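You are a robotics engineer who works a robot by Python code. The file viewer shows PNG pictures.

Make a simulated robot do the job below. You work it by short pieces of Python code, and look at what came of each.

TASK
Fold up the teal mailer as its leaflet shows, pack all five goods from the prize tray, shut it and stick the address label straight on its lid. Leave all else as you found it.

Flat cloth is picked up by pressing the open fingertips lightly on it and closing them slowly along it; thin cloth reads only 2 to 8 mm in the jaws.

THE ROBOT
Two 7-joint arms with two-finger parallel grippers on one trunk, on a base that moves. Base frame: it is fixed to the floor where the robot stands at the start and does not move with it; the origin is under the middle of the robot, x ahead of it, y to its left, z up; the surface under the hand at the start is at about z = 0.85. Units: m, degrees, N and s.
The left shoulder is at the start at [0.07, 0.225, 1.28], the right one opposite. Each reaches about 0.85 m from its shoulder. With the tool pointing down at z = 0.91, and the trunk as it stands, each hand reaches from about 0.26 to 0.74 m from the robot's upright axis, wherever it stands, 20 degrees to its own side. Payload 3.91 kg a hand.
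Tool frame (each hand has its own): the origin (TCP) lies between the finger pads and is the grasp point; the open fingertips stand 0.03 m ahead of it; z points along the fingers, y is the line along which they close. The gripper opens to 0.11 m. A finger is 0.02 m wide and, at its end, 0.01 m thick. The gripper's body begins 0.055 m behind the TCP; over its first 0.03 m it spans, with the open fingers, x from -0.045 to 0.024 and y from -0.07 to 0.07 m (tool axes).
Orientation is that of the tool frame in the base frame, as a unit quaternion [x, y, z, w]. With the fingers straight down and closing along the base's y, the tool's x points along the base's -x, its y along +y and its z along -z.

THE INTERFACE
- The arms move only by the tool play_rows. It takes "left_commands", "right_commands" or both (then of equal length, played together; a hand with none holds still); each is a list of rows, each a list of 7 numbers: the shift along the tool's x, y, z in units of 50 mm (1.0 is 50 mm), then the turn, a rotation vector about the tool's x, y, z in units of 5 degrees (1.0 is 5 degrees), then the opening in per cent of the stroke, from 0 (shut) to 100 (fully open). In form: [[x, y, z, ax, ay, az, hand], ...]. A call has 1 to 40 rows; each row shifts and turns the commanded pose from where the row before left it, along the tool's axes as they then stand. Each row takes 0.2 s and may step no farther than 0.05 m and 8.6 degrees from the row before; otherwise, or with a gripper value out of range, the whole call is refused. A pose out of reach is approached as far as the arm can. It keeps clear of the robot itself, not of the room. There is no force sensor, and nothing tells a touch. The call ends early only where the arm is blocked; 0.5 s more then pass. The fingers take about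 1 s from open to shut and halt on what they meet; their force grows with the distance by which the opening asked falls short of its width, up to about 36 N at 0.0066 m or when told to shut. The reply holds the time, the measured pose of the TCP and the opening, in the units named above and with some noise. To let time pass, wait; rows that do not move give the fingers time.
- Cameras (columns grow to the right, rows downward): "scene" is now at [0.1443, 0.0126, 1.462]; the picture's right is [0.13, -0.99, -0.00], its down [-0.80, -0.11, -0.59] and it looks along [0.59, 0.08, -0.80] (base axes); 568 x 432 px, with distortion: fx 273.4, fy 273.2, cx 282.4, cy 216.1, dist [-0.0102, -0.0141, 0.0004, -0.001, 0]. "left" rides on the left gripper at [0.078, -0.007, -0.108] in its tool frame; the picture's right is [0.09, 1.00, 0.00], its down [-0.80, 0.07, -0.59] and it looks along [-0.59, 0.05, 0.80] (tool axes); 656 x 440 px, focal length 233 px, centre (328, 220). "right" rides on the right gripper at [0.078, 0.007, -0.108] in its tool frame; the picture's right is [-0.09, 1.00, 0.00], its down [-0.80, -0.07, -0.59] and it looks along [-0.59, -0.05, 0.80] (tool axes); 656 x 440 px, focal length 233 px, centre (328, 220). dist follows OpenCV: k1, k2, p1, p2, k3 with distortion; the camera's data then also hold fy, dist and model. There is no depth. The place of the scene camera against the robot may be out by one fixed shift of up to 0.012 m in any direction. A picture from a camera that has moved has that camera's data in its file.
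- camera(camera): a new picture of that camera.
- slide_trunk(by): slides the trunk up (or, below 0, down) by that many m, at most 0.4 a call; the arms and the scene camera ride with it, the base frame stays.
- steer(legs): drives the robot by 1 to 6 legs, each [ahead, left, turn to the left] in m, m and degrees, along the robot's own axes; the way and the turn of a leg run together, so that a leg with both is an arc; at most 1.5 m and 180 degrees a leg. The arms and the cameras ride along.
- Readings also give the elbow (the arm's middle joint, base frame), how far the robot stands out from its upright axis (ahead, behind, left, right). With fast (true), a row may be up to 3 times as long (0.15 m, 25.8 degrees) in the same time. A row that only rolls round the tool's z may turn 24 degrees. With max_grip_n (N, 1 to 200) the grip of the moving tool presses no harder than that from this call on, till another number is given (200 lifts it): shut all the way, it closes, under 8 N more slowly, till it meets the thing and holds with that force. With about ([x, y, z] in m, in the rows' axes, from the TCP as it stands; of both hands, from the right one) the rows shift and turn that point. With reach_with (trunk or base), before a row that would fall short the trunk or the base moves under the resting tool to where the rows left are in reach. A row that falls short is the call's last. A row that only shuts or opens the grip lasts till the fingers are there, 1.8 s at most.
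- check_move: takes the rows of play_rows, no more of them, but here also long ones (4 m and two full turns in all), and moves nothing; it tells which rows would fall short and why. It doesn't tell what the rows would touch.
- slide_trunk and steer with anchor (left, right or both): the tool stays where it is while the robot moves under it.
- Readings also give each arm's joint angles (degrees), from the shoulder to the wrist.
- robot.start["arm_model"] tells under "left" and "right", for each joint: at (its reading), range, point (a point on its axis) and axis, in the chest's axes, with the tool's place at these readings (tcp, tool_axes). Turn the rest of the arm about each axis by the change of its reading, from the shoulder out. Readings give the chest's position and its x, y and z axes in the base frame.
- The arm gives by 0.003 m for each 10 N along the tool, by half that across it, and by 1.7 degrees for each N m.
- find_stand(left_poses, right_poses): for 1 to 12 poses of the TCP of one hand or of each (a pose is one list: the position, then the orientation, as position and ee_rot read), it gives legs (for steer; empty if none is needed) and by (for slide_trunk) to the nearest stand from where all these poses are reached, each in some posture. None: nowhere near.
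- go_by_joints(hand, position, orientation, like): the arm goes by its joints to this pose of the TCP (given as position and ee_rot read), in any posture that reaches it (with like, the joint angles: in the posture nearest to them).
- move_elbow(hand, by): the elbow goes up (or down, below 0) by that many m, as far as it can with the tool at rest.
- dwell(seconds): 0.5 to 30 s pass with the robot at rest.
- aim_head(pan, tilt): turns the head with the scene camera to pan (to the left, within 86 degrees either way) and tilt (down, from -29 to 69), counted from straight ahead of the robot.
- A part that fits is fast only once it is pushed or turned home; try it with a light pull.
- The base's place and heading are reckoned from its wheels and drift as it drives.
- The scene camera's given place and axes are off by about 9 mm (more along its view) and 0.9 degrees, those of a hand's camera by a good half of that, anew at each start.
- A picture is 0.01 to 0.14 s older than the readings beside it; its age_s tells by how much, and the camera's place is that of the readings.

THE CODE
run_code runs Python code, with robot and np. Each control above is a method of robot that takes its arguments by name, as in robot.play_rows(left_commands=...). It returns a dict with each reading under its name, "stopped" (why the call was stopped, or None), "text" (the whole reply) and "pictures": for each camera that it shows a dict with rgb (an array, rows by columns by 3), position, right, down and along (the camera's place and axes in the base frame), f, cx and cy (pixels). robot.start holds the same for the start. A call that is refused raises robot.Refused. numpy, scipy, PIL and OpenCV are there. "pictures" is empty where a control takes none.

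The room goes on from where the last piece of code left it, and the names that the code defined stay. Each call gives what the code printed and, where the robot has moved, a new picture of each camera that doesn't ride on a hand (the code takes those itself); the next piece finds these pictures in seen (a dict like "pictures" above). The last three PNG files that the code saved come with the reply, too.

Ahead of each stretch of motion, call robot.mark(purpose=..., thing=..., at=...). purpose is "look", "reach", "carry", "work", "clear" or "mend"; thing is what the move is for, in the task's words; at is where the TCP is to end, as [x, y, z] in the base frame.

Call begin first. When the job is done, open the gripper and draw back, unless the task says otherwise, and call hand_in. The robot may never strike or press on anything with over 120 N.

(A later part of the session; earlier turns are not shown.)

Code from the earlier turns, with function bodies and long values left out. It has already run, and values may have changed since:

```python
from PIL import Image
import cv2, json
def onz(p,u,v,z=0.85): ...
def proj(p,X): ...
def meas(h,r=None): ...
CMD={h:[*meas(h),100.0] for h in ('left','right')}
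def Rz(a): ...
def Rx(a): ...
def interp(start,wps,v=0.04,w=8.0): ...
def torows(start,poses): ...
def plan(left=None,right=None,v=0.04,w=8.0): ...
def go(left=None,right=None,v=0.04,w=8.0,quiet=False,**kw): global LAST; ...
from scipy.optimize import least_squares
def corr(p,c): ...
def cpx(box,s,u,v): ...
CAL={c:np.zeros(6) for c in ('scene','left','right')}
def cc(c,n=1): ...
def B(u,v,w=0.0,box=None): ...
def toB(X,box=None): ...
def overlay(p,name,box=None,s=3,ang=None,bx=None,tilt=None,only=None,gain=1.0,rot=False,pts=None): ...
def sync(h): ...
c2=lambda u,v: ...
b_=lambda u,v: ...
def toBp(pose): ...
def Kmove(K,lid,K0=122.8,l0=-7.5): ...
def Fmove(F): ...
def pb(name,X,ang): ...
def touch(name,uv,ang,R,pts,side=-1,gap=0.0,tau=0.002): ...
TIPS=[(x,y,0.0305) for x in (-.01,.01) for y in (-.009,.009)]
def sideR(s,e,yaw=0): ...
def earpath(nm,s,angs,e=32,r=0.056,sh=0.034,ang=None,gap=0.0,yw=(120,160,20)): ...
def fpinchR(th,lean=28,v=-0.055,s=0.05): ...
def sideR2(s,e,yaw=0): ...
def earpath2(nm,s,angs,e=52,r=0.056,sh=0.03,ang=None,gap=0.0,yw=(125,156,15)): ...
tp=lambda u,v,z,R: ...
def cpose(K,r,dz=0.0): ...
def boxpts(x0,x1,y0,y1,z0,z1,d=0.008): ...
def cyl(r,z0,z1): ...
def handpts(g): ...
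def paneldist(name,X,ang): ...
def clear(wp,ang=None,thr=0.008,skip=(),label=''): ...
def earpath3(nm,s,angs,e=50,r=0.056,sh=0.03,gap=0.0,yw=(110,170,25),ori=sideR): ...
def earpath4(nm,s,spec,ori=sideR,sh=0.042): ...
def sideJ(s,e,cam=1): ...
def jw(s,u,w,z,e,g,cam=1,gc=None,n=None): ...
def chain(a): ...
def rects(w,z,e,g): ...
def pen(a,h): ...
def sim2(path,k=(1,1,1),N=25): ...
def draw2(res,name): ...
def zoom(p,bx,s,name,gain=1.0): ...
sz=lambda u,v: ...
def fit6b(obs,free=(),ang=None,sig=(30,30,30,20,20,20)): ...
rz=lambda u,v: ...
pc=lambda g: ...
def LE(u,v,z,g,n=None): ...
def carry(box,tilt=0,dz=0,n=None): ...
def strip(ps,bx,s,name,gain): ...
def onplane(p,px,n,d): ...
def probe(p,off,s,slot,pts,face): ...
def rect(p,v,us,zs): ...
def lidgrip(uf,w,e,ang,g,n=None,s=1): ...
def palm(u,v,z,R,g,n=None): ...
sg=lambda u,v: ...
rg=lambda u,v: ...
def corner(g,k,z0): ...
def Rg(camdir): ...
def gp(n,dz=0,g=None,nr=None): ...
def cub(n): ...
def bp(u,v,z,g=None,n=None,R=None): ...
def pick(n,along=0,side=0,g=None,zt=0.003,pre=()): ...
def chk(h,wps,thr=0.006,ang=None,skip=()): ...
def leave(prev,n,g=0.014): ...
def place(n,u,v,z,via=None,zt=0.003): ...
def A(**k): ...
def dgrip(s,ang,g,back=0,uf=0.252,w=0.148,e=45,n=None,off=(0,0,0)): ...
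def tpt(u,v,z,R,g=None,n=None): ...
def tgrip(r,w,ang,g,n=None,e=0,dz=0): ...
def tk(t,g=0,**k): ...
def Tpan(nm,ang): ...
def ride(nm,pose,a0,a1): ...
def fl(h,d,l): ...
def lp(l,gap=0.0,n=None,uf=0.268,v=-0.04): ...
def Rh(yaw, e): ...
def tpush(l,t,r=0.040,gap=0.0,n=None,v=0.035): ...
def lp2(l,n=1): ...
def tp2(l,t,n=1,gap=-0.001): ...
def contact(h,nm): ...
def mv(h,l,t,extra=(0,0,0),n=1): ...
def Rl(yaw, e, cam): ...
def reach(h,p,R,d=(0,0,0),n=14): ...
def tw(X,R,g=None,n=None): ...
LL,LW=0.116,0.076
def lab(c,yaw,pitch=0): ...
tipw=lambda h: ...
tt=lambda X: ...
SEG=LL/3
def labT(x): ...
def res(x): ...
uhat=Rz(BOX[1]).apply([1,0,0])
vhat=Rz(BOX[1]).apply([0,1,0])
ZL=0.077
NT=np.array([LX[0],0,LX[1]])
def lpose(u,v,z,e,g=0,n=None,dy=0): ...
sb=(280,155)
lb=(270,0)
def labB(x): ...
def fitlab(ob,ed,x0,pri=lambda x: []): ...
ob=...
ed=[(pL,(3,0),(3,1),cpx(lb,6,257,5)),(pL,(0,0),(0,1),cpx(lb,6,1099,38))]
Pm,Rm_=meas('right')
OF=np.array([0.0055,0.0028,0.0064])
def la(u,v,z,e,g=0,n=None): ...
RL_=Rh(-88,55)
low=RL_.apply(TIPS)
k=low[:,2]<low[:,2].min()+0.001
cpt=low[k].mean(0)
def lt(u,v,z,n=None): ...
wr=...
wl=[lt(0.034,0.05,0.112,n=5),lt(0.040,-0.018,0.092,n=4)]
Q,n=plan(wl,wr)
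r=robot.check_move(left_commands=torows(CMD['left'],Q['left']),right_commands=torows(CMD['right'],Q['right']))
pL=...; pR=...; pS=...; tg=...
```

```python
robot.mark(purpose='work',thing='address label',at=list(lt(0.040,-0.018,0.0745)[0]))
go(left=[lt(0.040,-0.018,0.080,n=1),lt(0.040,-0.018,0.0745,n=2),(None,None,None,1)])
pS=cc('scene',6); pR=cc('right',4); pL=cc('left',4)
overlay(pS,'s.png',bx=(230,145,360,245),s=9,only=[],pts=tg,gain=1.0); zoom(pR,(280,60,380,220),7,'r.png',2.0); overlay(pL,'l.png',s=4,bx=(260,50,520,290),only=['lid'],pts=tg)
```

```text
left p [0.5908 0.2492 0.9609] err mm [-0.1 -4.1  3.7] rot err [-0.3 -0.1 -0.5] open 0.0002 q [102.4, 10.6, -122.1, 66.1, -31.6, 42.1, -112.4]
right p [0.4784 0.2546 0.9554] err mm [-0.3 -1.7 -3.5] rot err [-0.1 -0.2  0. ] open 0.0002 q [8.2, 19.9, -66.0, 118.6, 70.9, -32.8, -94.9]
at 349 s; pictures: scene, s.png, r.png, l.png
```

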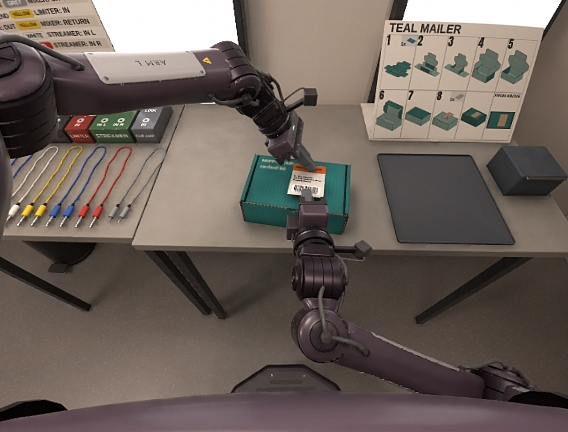

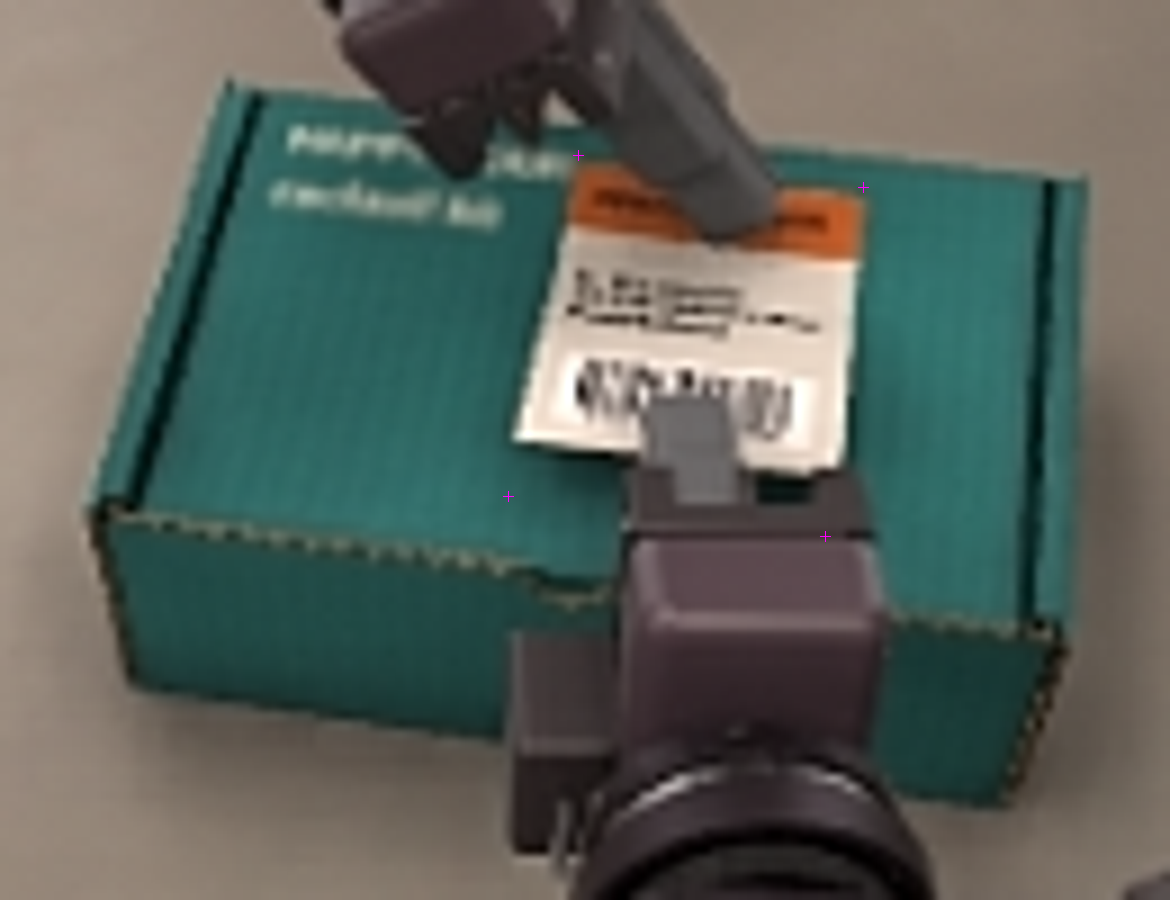

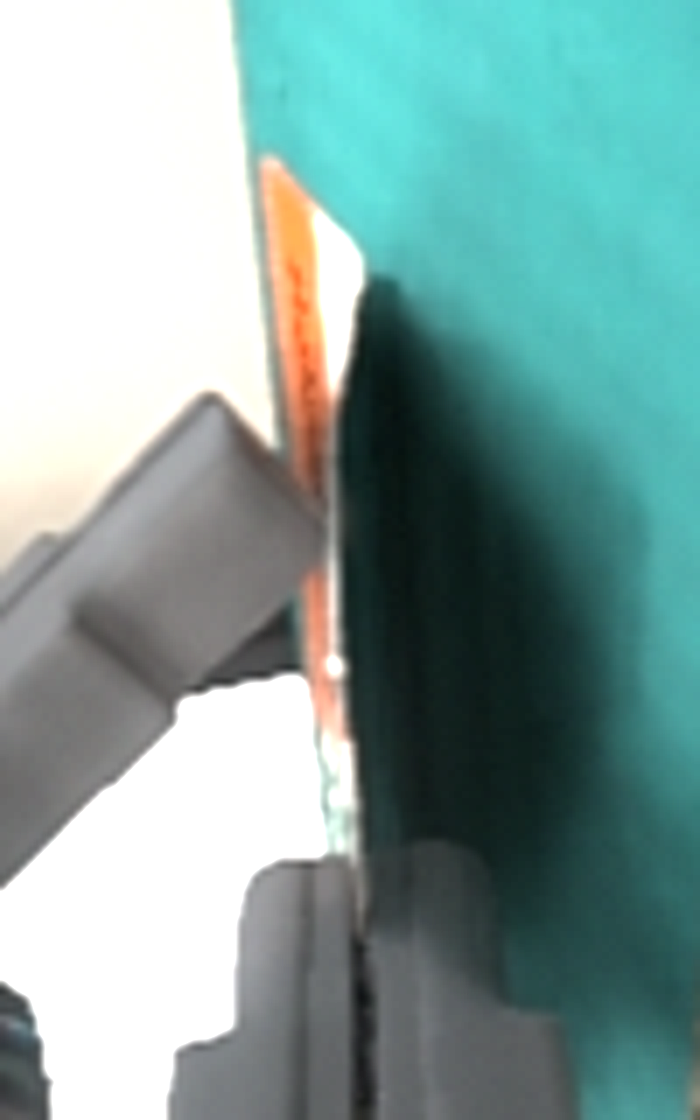

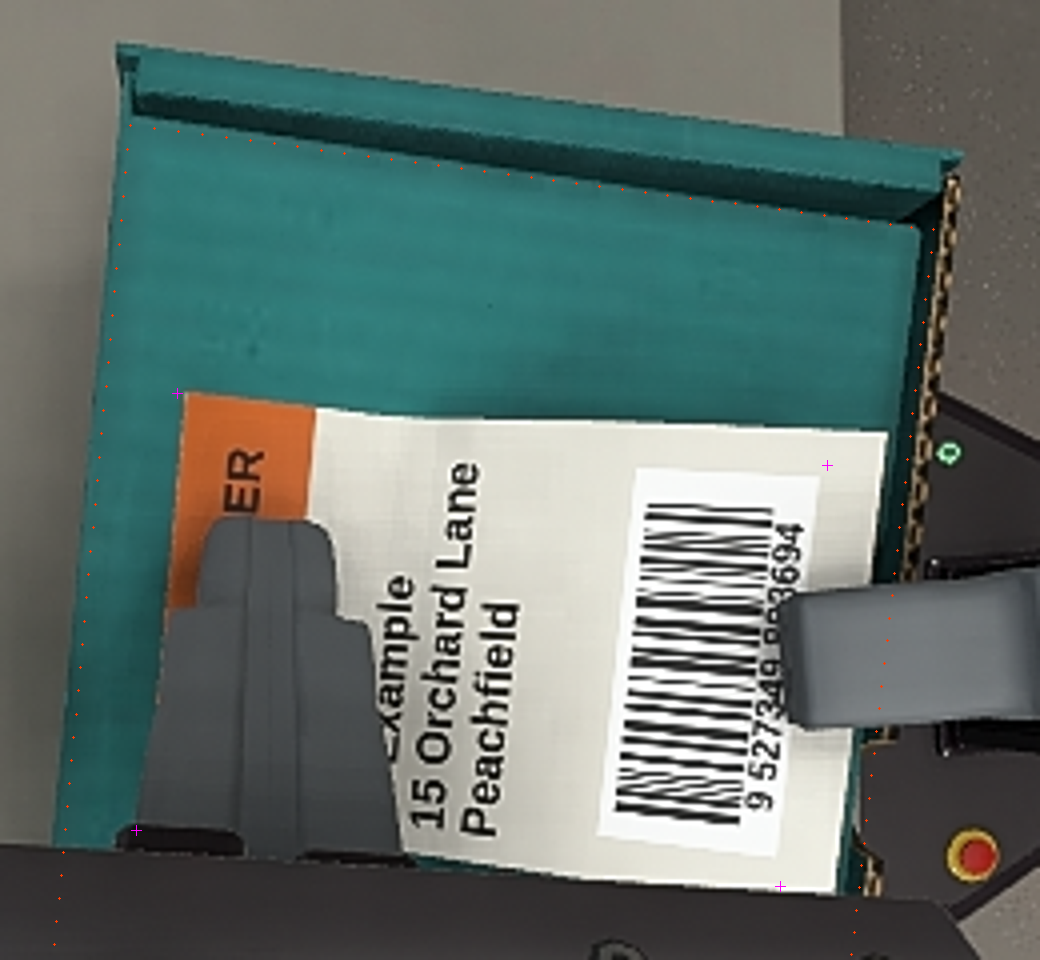

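```python
p0,R0=CMD['right'][:2]
wr=[(p0+[0,0,0.002],R0,pc(0.008),1),(None,None,None,1),(p0-0.034*uhat+[0,0,0.004],R0,pc(0.008),3)]
wr2=[(p0-0.045*uhat-0.05*vhat+[0,0,0.015],R0,pc(0.02)),tw([0.47,0.06,1.0],Rl(15,20,-1),0.05)]
r=robot.check_move(right_commands=torows(CMD['right'],interp(CMD['right'],wr+wr2))); print(r['text'][:300]); chk('right',wr+wr2,thr=0.004)
robot.mark(purpose='clear',thing='address label',at=list(wr[-1][0]))
go(right=wr[:1],quiet=True); go(right=wr[1:])
pS=cc('scene',6); pR=cc('right',4); pL=cc('left',4)
overlay(pS,'s.png',bx=(230,145,360,245),s=9,only=[],pts=tg,gain=1.0); zoom(pR,(280,40,420,220),6,'r.png',2.0); overlay(pL,'l.png',s=4,bx=(260,50,520,290),only=['lid'],pts=tg)
```

```text
right hand would fall short: row 7 (row 7: the arm would meet the robot's body; short by 0.024 m and 0.0 degrees; another posture of the arm reaches the last pose; with reach_with the robot looks for a place from which the rows are in reach)
clear
left p [0.5907 0.2493 0.9609] err mm [-0.2 -4.   3.7] rot err [-0.4 -0.2 -0.4] open 0.0002 q [102.4, 10.5, -122.1, 65.9, -31.6, 42.3, -112.4]
right p [0.4437 0.2618 0.9616] err mm [-1.5 -0.5 -1.3] rot err [-0.1  0.   0. ] open 0.0083 q [-0.1, 15.9, -65.0, 123.0, 71.8, -26.3, -103.1]
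at 352 s; pictures: scene, s.png, r.png, l.png
```

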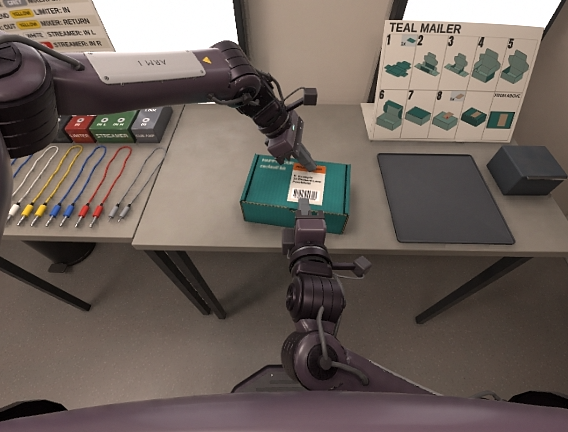

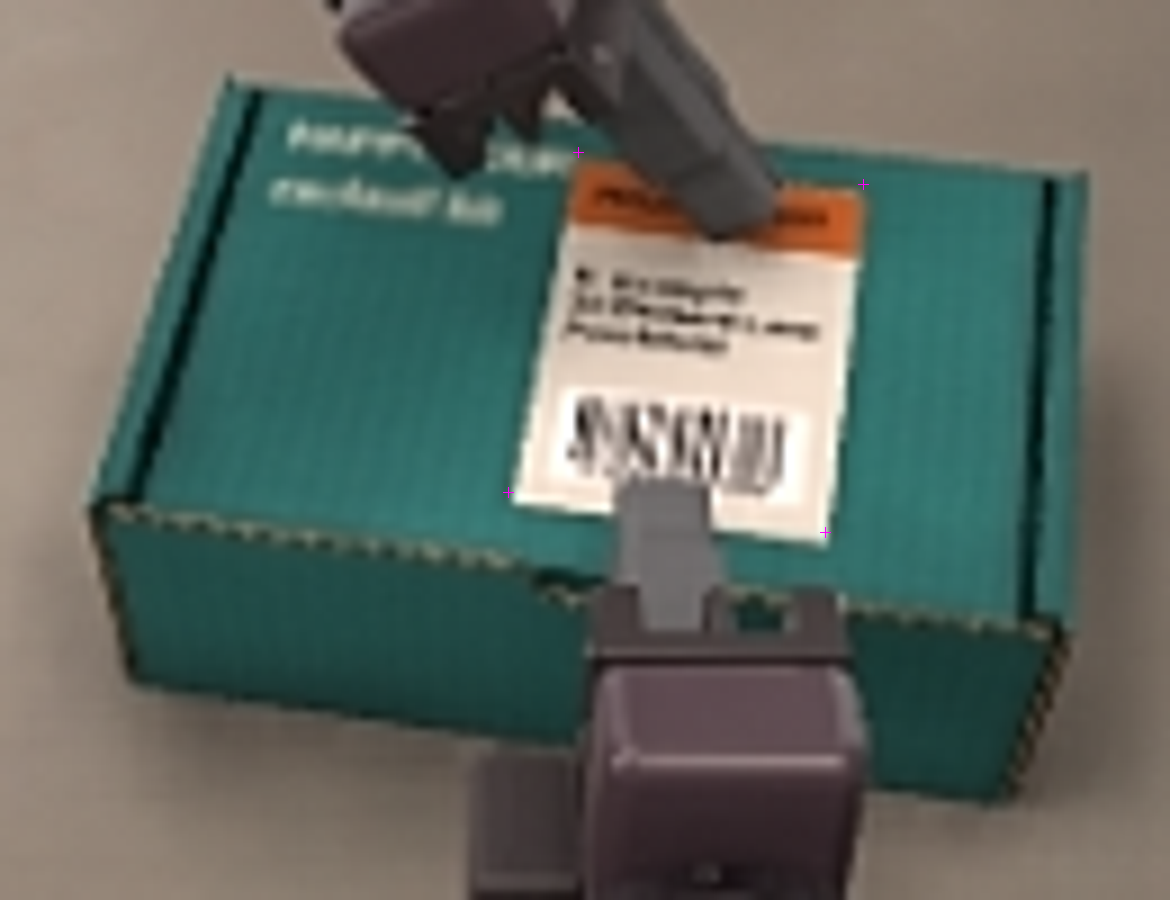

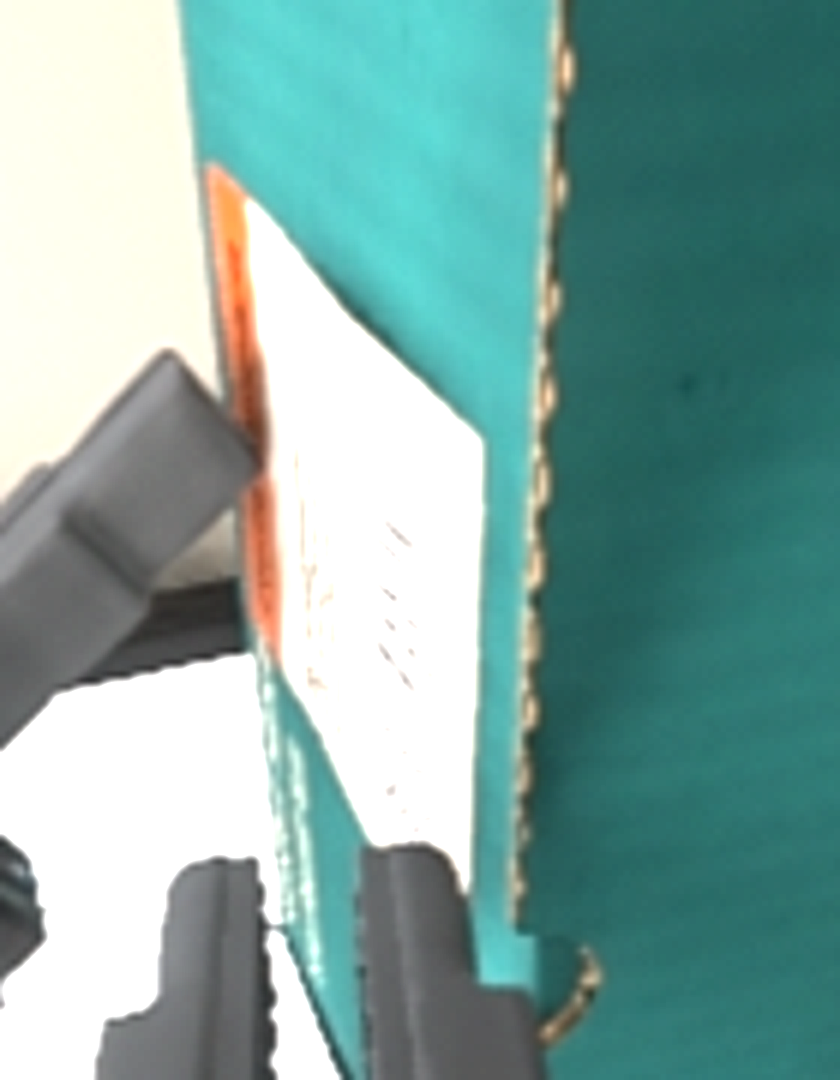

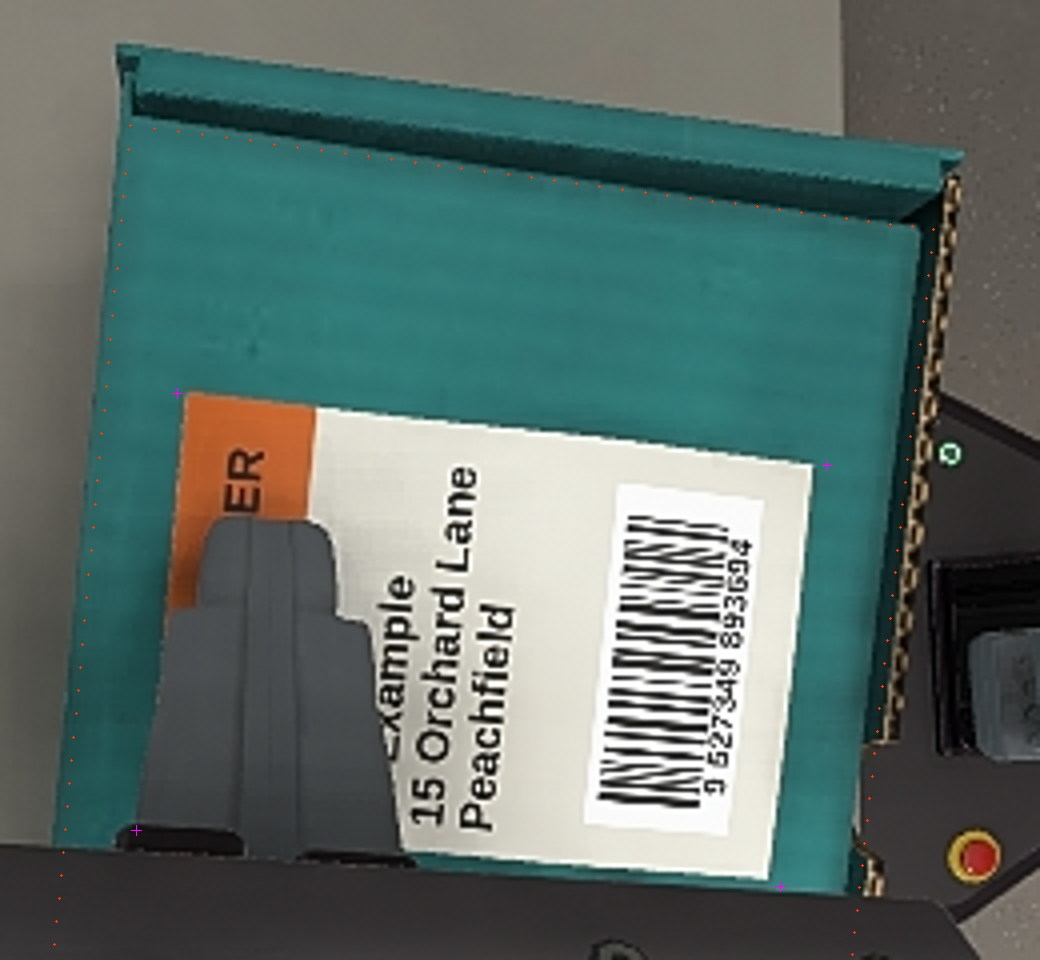

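```python
p0,R0=CMD['right'][:2]
wr2=[(p0+0.004*uhat-0.06*vhat+[0,0,0.015],R0,pc(0.02)),tw([0.495,0.12,1.0],Rl(12,16,-1),0.05),tw([0.50,0.01,1.03],Rl(20,20,-1),0.11)]
w1=[lt(0.034,-0.018,0.084,n=2),lt(0.003,-0.018,0.083,n=2),lt(0.002,-0.018,0.0745,n=2),(None,None,None,2)]
Q,n=plan(w1,wr2); r=robot.check_move(left_commands=torows(CMD['left'],Q['left']),right_commands=torows(CMD['right'],Q['right'])); print(r['text'][:300],n); chk('right',wr2,thr=0.005)
if 'every row' in r['text']:
    robot.mark(purpose='work',thing='address label',at=list(w1[2][0]))
    go(left=w1,right=wr2)
    pS=cc('scene',6); pL=cc('left',4)
    overlay(pS,'s.png',bx=(230,145,360,245),s=9,only=[],pts=tg,gain=1.0); overlay(pL,'l.png',s=4,bx=(220,50,480,290),only=['lid'],pts=tg)
```

```text
every row is in reach 8
clear
left p [0.5529 0.2562 0.9599] err mm [-0.6 -3.9  2.7] rot err [-0.2 -0.2 -0.3] open 0.0002 q [104.1, 16.8, -120.5, 78.1, -31.9, 35.9, -110.9]
right p [ 0.4692 -0.0024  1.0395] err mm [-2.5 -2.1 -1.4] rot err [-0.2  0.   0.1] open 0.1095 q [9.3, 116.4, -49.4, 135.9, 26.2, -11.0, -2.5]
at 354 s; pictures: scene, s.png, l.png
```

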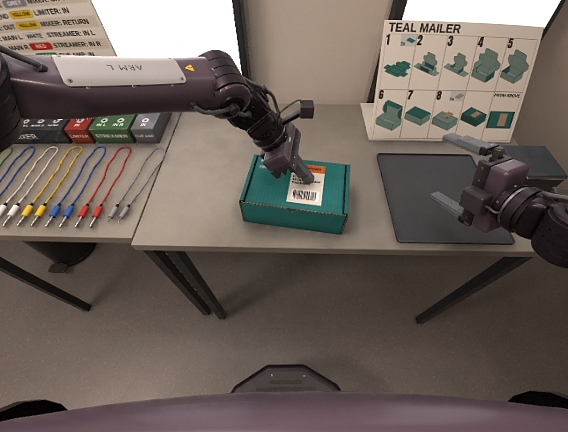

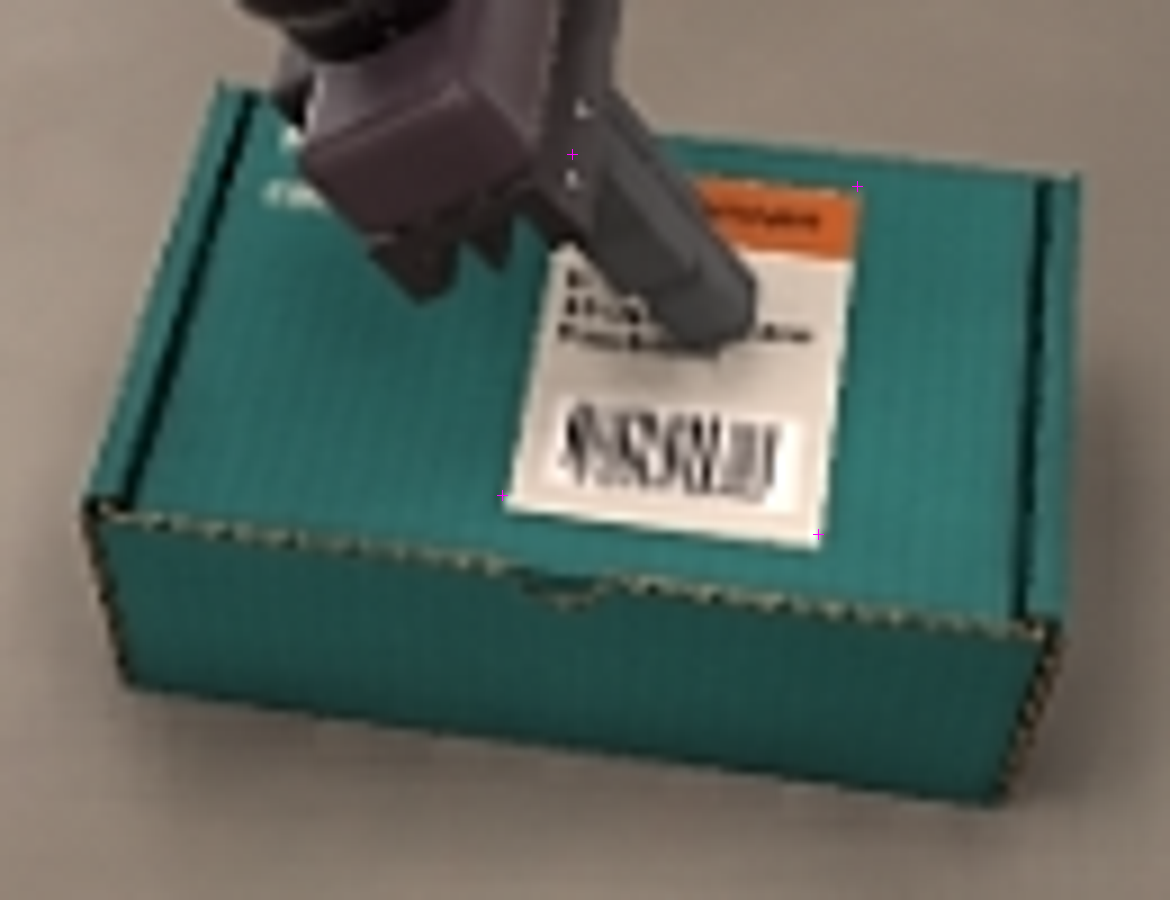

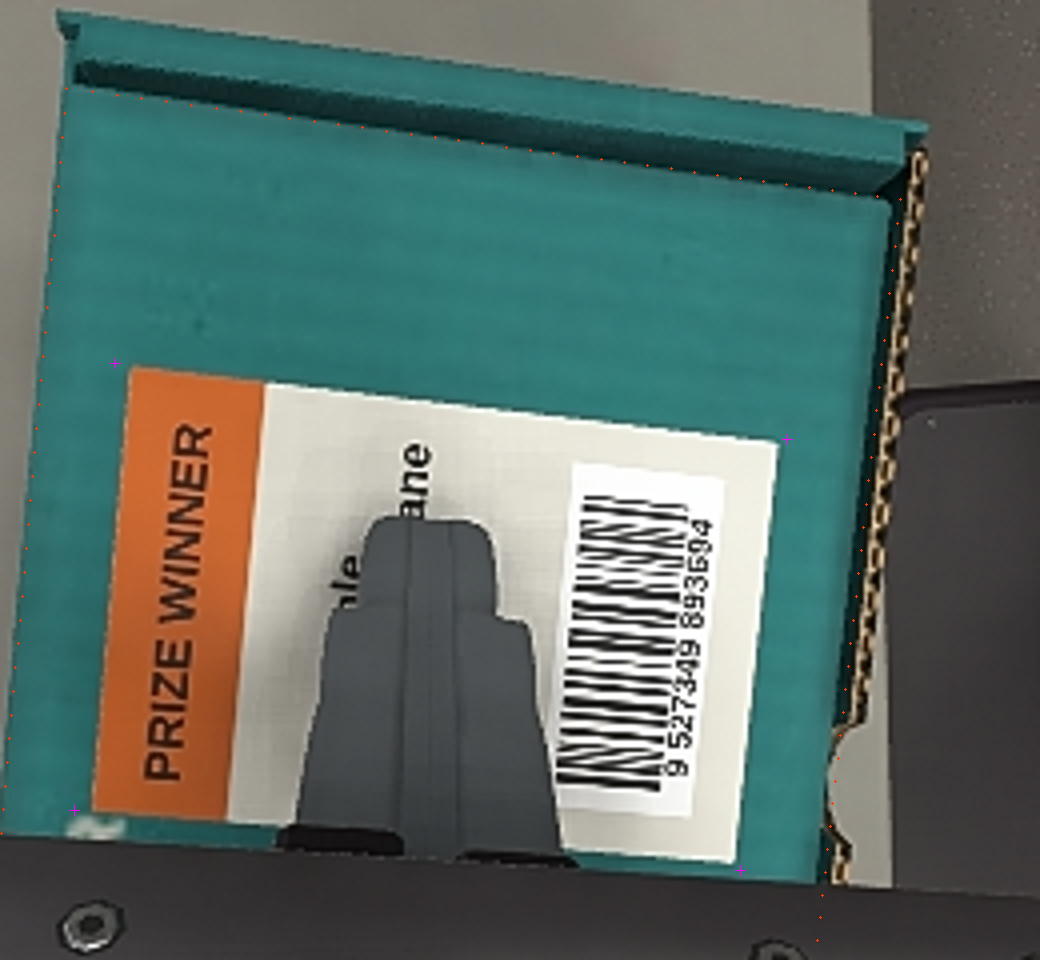

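```python
w1=[lt(-0.004,-0.018,0.082,n=2),lt(-0.035,-0.018,0.081,n=2),lt(-0.036,-0.018,0.0728,n=2),(None,None,None,2)]
robot.mark(purpose='work',thing='address label',at=list(w1[2][0]))
go(left=w1)
pS=cc('scene',6); pL=cc('left',4); pR=cc('right',3)
overlay(pS,'s.png',bx=(230,145,360,245),s=9,only=[],pts=tg,gain=1.0); overlay(pL,'l.png',s=4,bx=(160,30,440,290),only=['lid'],pts=tg); zoom(pR,(0,0,656,440),2,'r.png',1.2)
```

```text
left p [0.5175 0.2633 0.9586] err mm [ 1.4 -3.6  3.1] rot err [-0.1 -0.2 -0.2] open 0.0002 q [105.2, 21.9, -119.6, 88.5, -32.1, 30.3, -109.3]
right p [ 0.4694 -0.0022  1.0397] err mm [-2.3 -1.9 -1.2] rot err [-0.2  0.   0.1] open 0.1095 q [9.2, 116.2, -49.3, 135.7, 26.1, -11.0, -2.4]
at 356 s; pictures: scene, s.png, l.png, r.png
```

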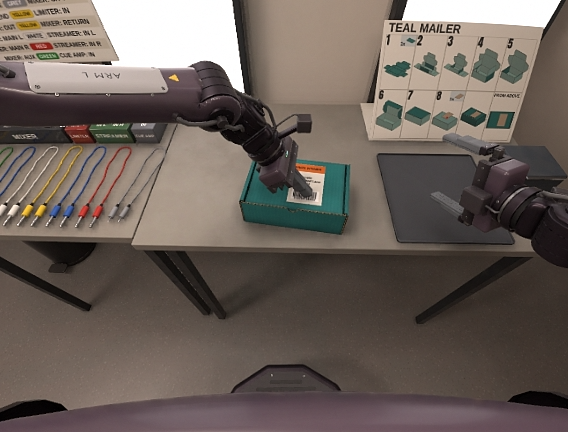

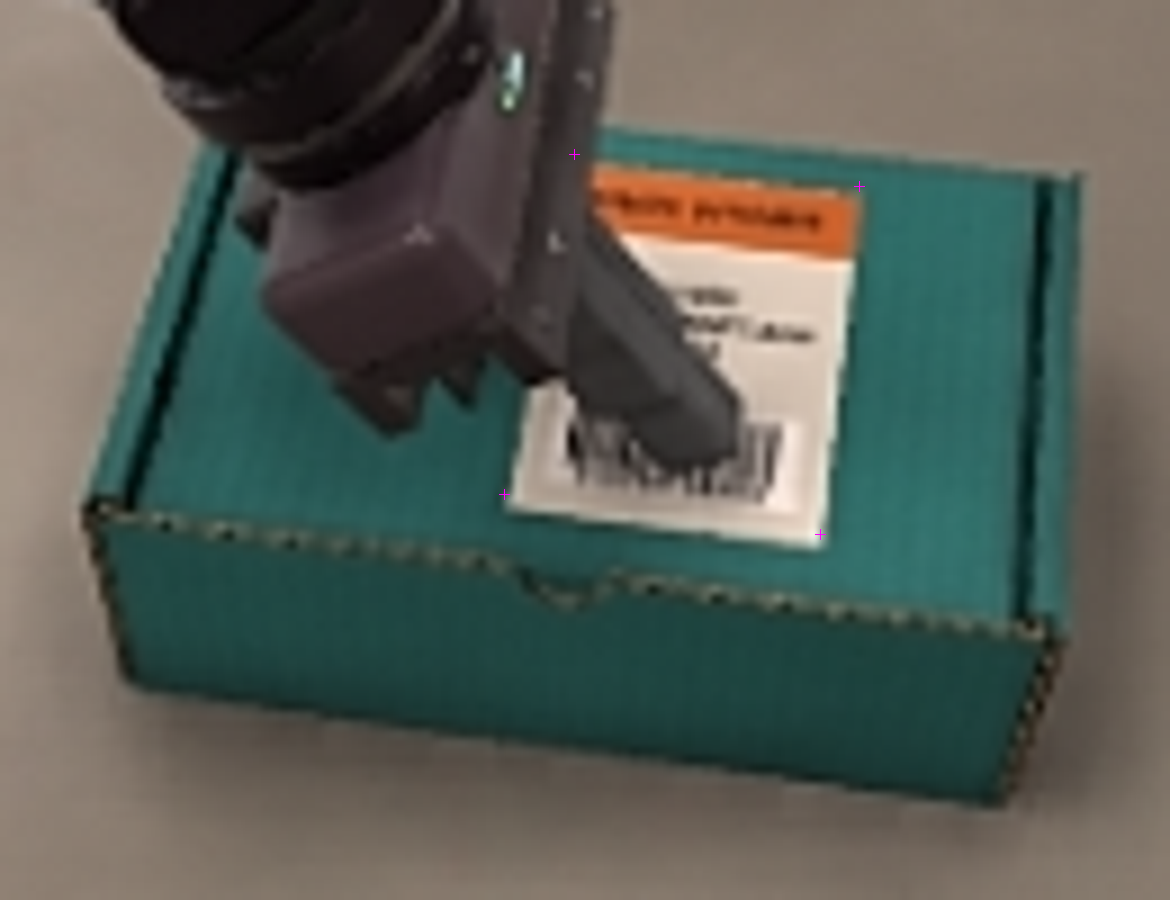

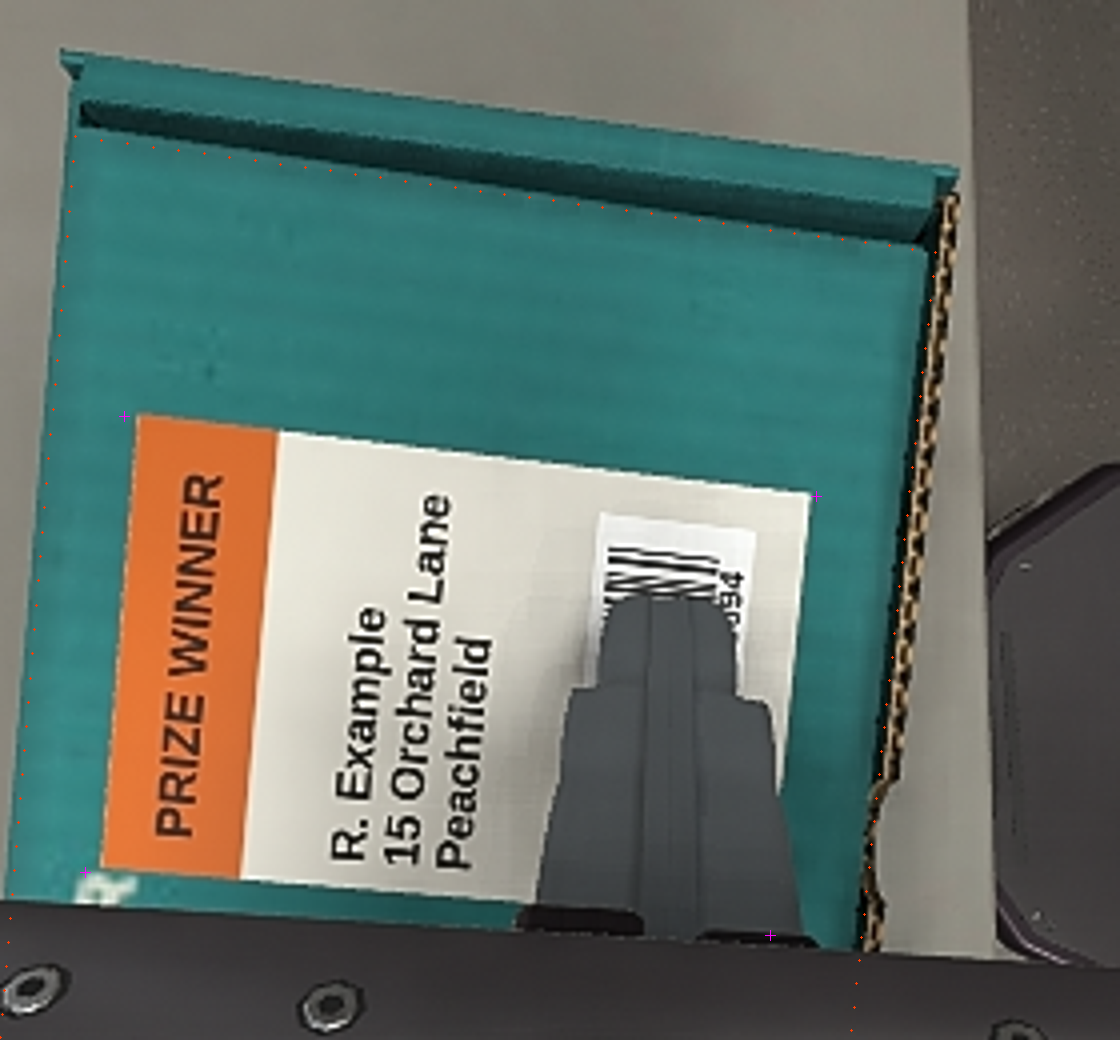

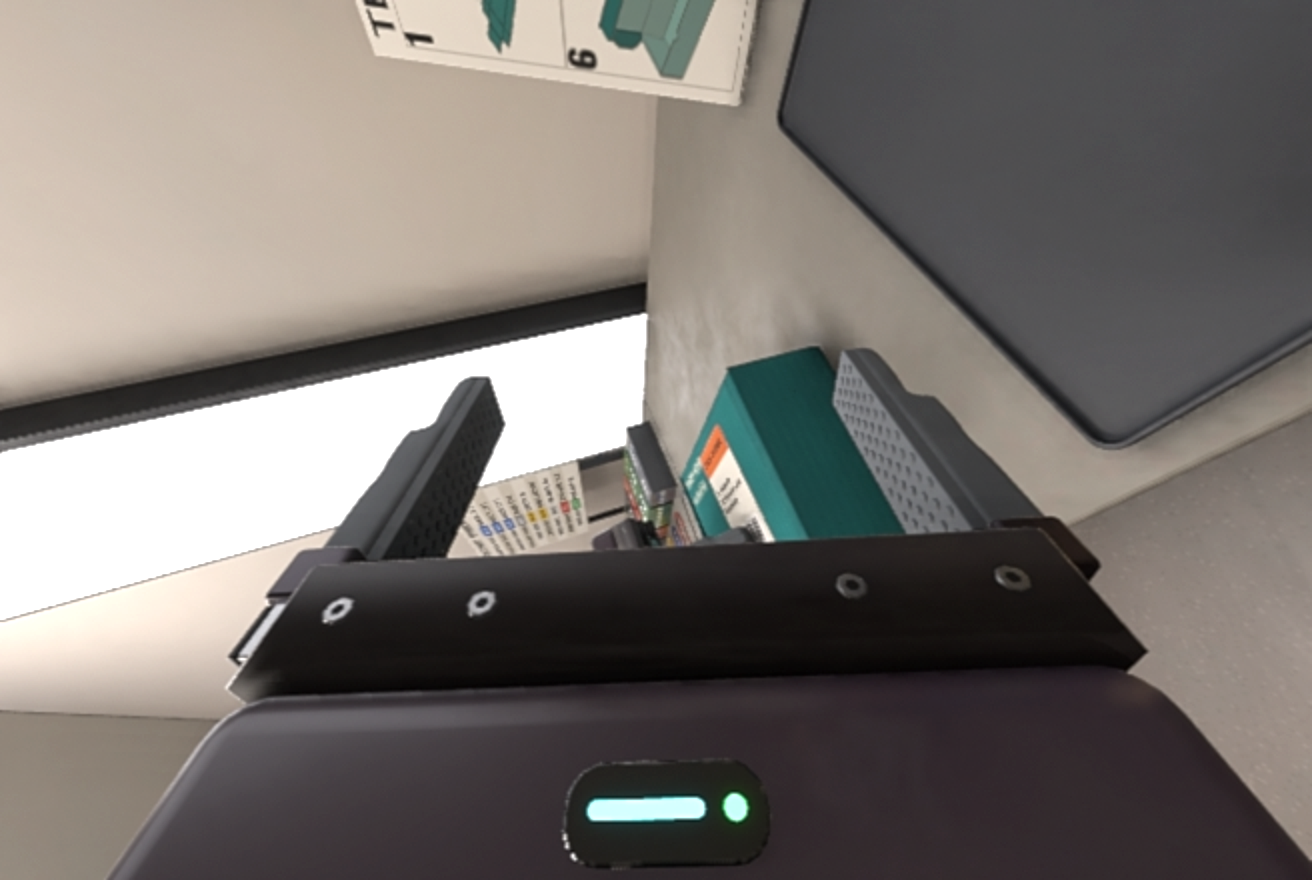

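```python
pS0=pS
robot.mark(purpose='work',thing='address label',at=list(lt(-0.030,-0.018,0.074)[0]))
go(left=[lt(-0.030,-0.018,0.074,n=2)]); 
w2=[lt(-0.030,-0.016,0.10,n=2),tpt(-0.03,0.06,0.16,Rh(-84,55),0.05),tpt(-0.03,0.16,0.21,Rh(-78,55),0.11)]
chk('left',w2,thr=0.006)
robot.mark(purpose='clear',thing='teal mailer',at=list(w2[-1][0]))
go(left=w2)
pS=cc('scene',8); pL=cc('left',4)
overlay(pS,'s.png',bx=(230,145,360,245),s=9,only=[],pts=tg,gain=1.1); zoom(pL,(0,0,656,440),2,'l.png',1.2); zoom(pS,(0,0,568,432),2,'all.png',1.1)
```

```text
left p [0.5215 0.2612 0.9587] err mm [-0.5 -4.7  2. ] rot err [ 0.   0.  -0.3] open 0.0002 q [105.1, 21.1, -119.7, 87.1, -32.3, 31.2, -109.4]
right p [ 0.4694 -0.0022  1.0397] err mm [-2.3 -1.9 -1.2] rot err [-0.2  0.   0.1] open 0.1095 q [9.2, 116.2, -49.3, 135.7, 26.1, -11.0, -2.4]
clear
left p [0.5529 0.4491 1.0878] err mm [ 1.  -1.  -0.4] rot err [ 0.  -0.1 -0.2] open 0.1101 q [124.6, 44.1, -124.2, 91.0, -46.8, 45.5, -117.1]
right p [ 0.4701 -0.002   1.0397] err mm [-1.6 -1.7 -1.2] rot err [-0.2  0.   0.1] open 0.1095 q [9.3, 116.4, -49.4, 135.8, 26.2, -11.0, -2.4]
at 360 s; pictures: scene, s.png, l.png, all.png
```

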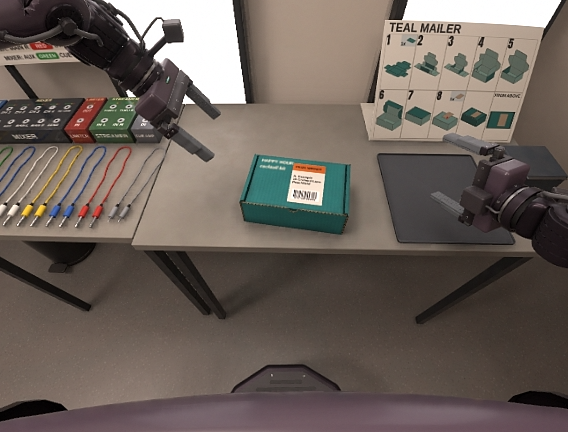

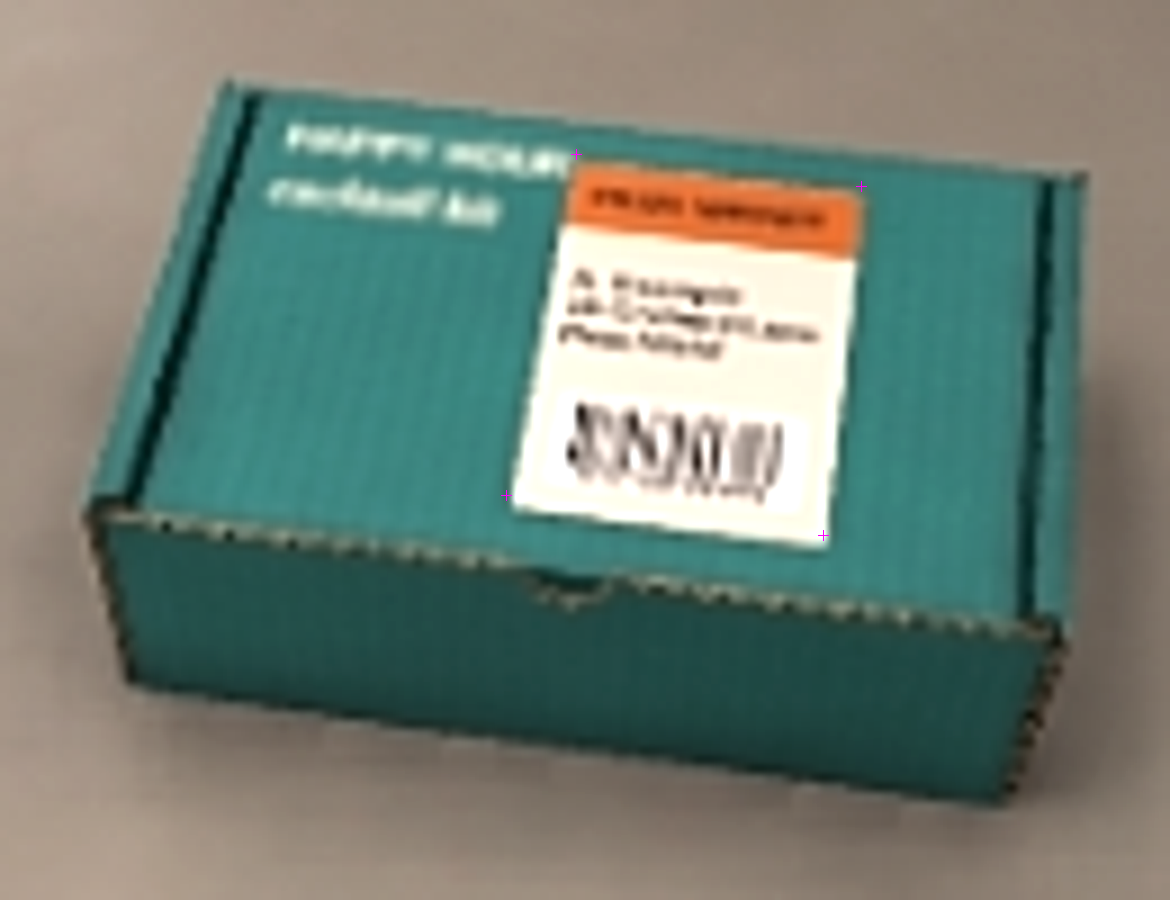

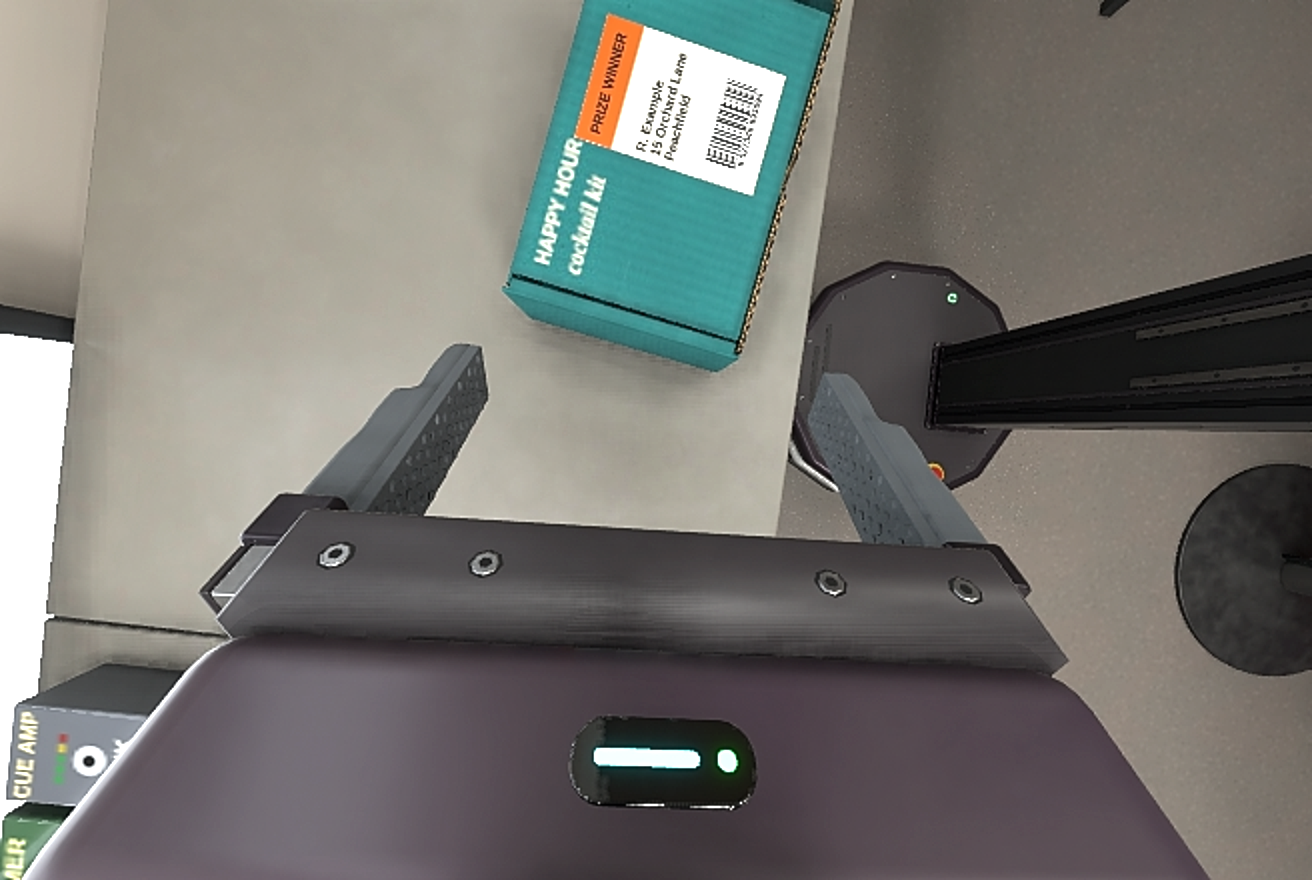

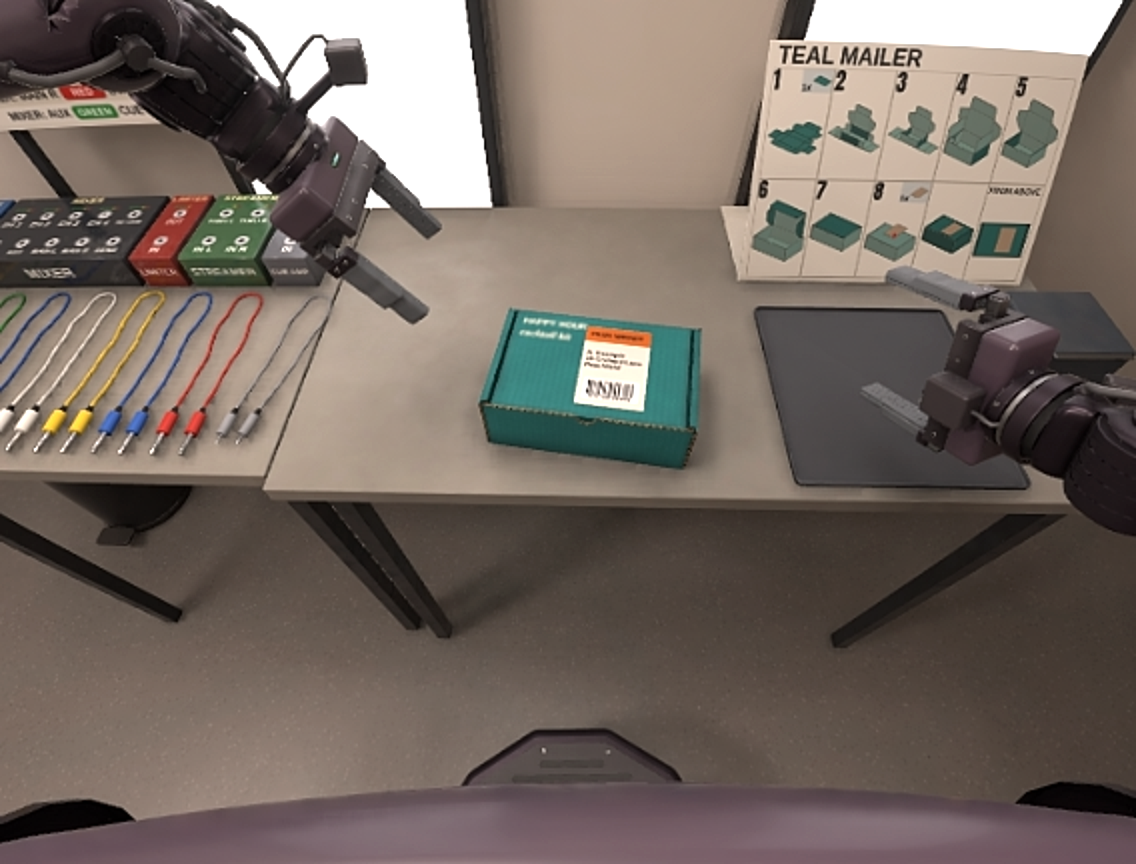

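```python
pA=pS
r=robot.dwell(seconds=4); LAST=r
pS=cc('scene',8); pL=cc('left',5)
print('max change on mailer',np.abs(pS['rgb'][150:240,235:355].astype(float)-pA['rgb'][150:240,235:355]).mean())
C=np.array([toB(onz(pL,*c2(*q),0.852+z)) for q,z in (((608,14),0.0765),((786,75),0.073),((753,196),0.073),((576,137),0.0765))]); print(np.round(C,4),'centre',np.round(C.mean(0),4))
print('label yaw vs box',[round(float(np.degrees(np.arctan2(d[1],d[0]))),1) for d in (C[0]-C[1],C[3]-C[2])])
sb=(230,145); C=np.array([toB(onz(pA,*cpx(sb,9,*q),0.852+z)) for q,z in (((864,194),0.0765),((826,549),0.073),((509,508),0.073),((575,161),0.0765))]); print(np.round(C,4),[round(float(np.degrees(np.arctan2(d[1],d[0]))),1) for d in (C[0]-C[1],C[3]-C[2])])
p0_=corr(dict(robot.start['pictures']['scene']),CAL['scene'])
def top(p,x0=0.38,x1=0.9,y0=-0.45,y1=0.95,res=0.00125,z=0.853):
    X,Y=np.meshgrid(np.arange(x1,x0,-res),np.arange(y1,y0,-res),indexing='ij'); uv=proj(p,np.c_[X.ravel(),Y.ravel(),np.full(X.size,z)]).astype(np.float32)
    return cv2.remap(np.ascontiguousarray(p['rgb']),uv[:,0].reshape(X.shape),uv[:,1].reshape(X.shape),cv2.INTER_CUBIC)
Image.fromarray(np.vstack([top(p0_),top(pS)])).save('cmp.png')
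zoom(pL,(240,0,430,200),5,'l.png',1.2)
```

```text
max change on mailer 0.797962962962963
[[ 0.0583 -0.058   0.0765]
 [-0.0554 -0.0597  0.073 ]
 [-0.0564  0.0173  0.073 ]
 [ 0.0571  0.0174  0.0765]] centre [ 0.0009 -0.0208  0.0747]
label yaw vs box [0.9, 0.1]
[[ 0.0579 -0.0596  0.0765]
 [-0.0569 -0.06    0.073 ]
 [-0.0567  0.0165  0.073 ]
 [ 0.058   0.0172  0.0765]] [0.2, 0.4]
at 364 s; pictures: scene, cmp.png, l.png
```

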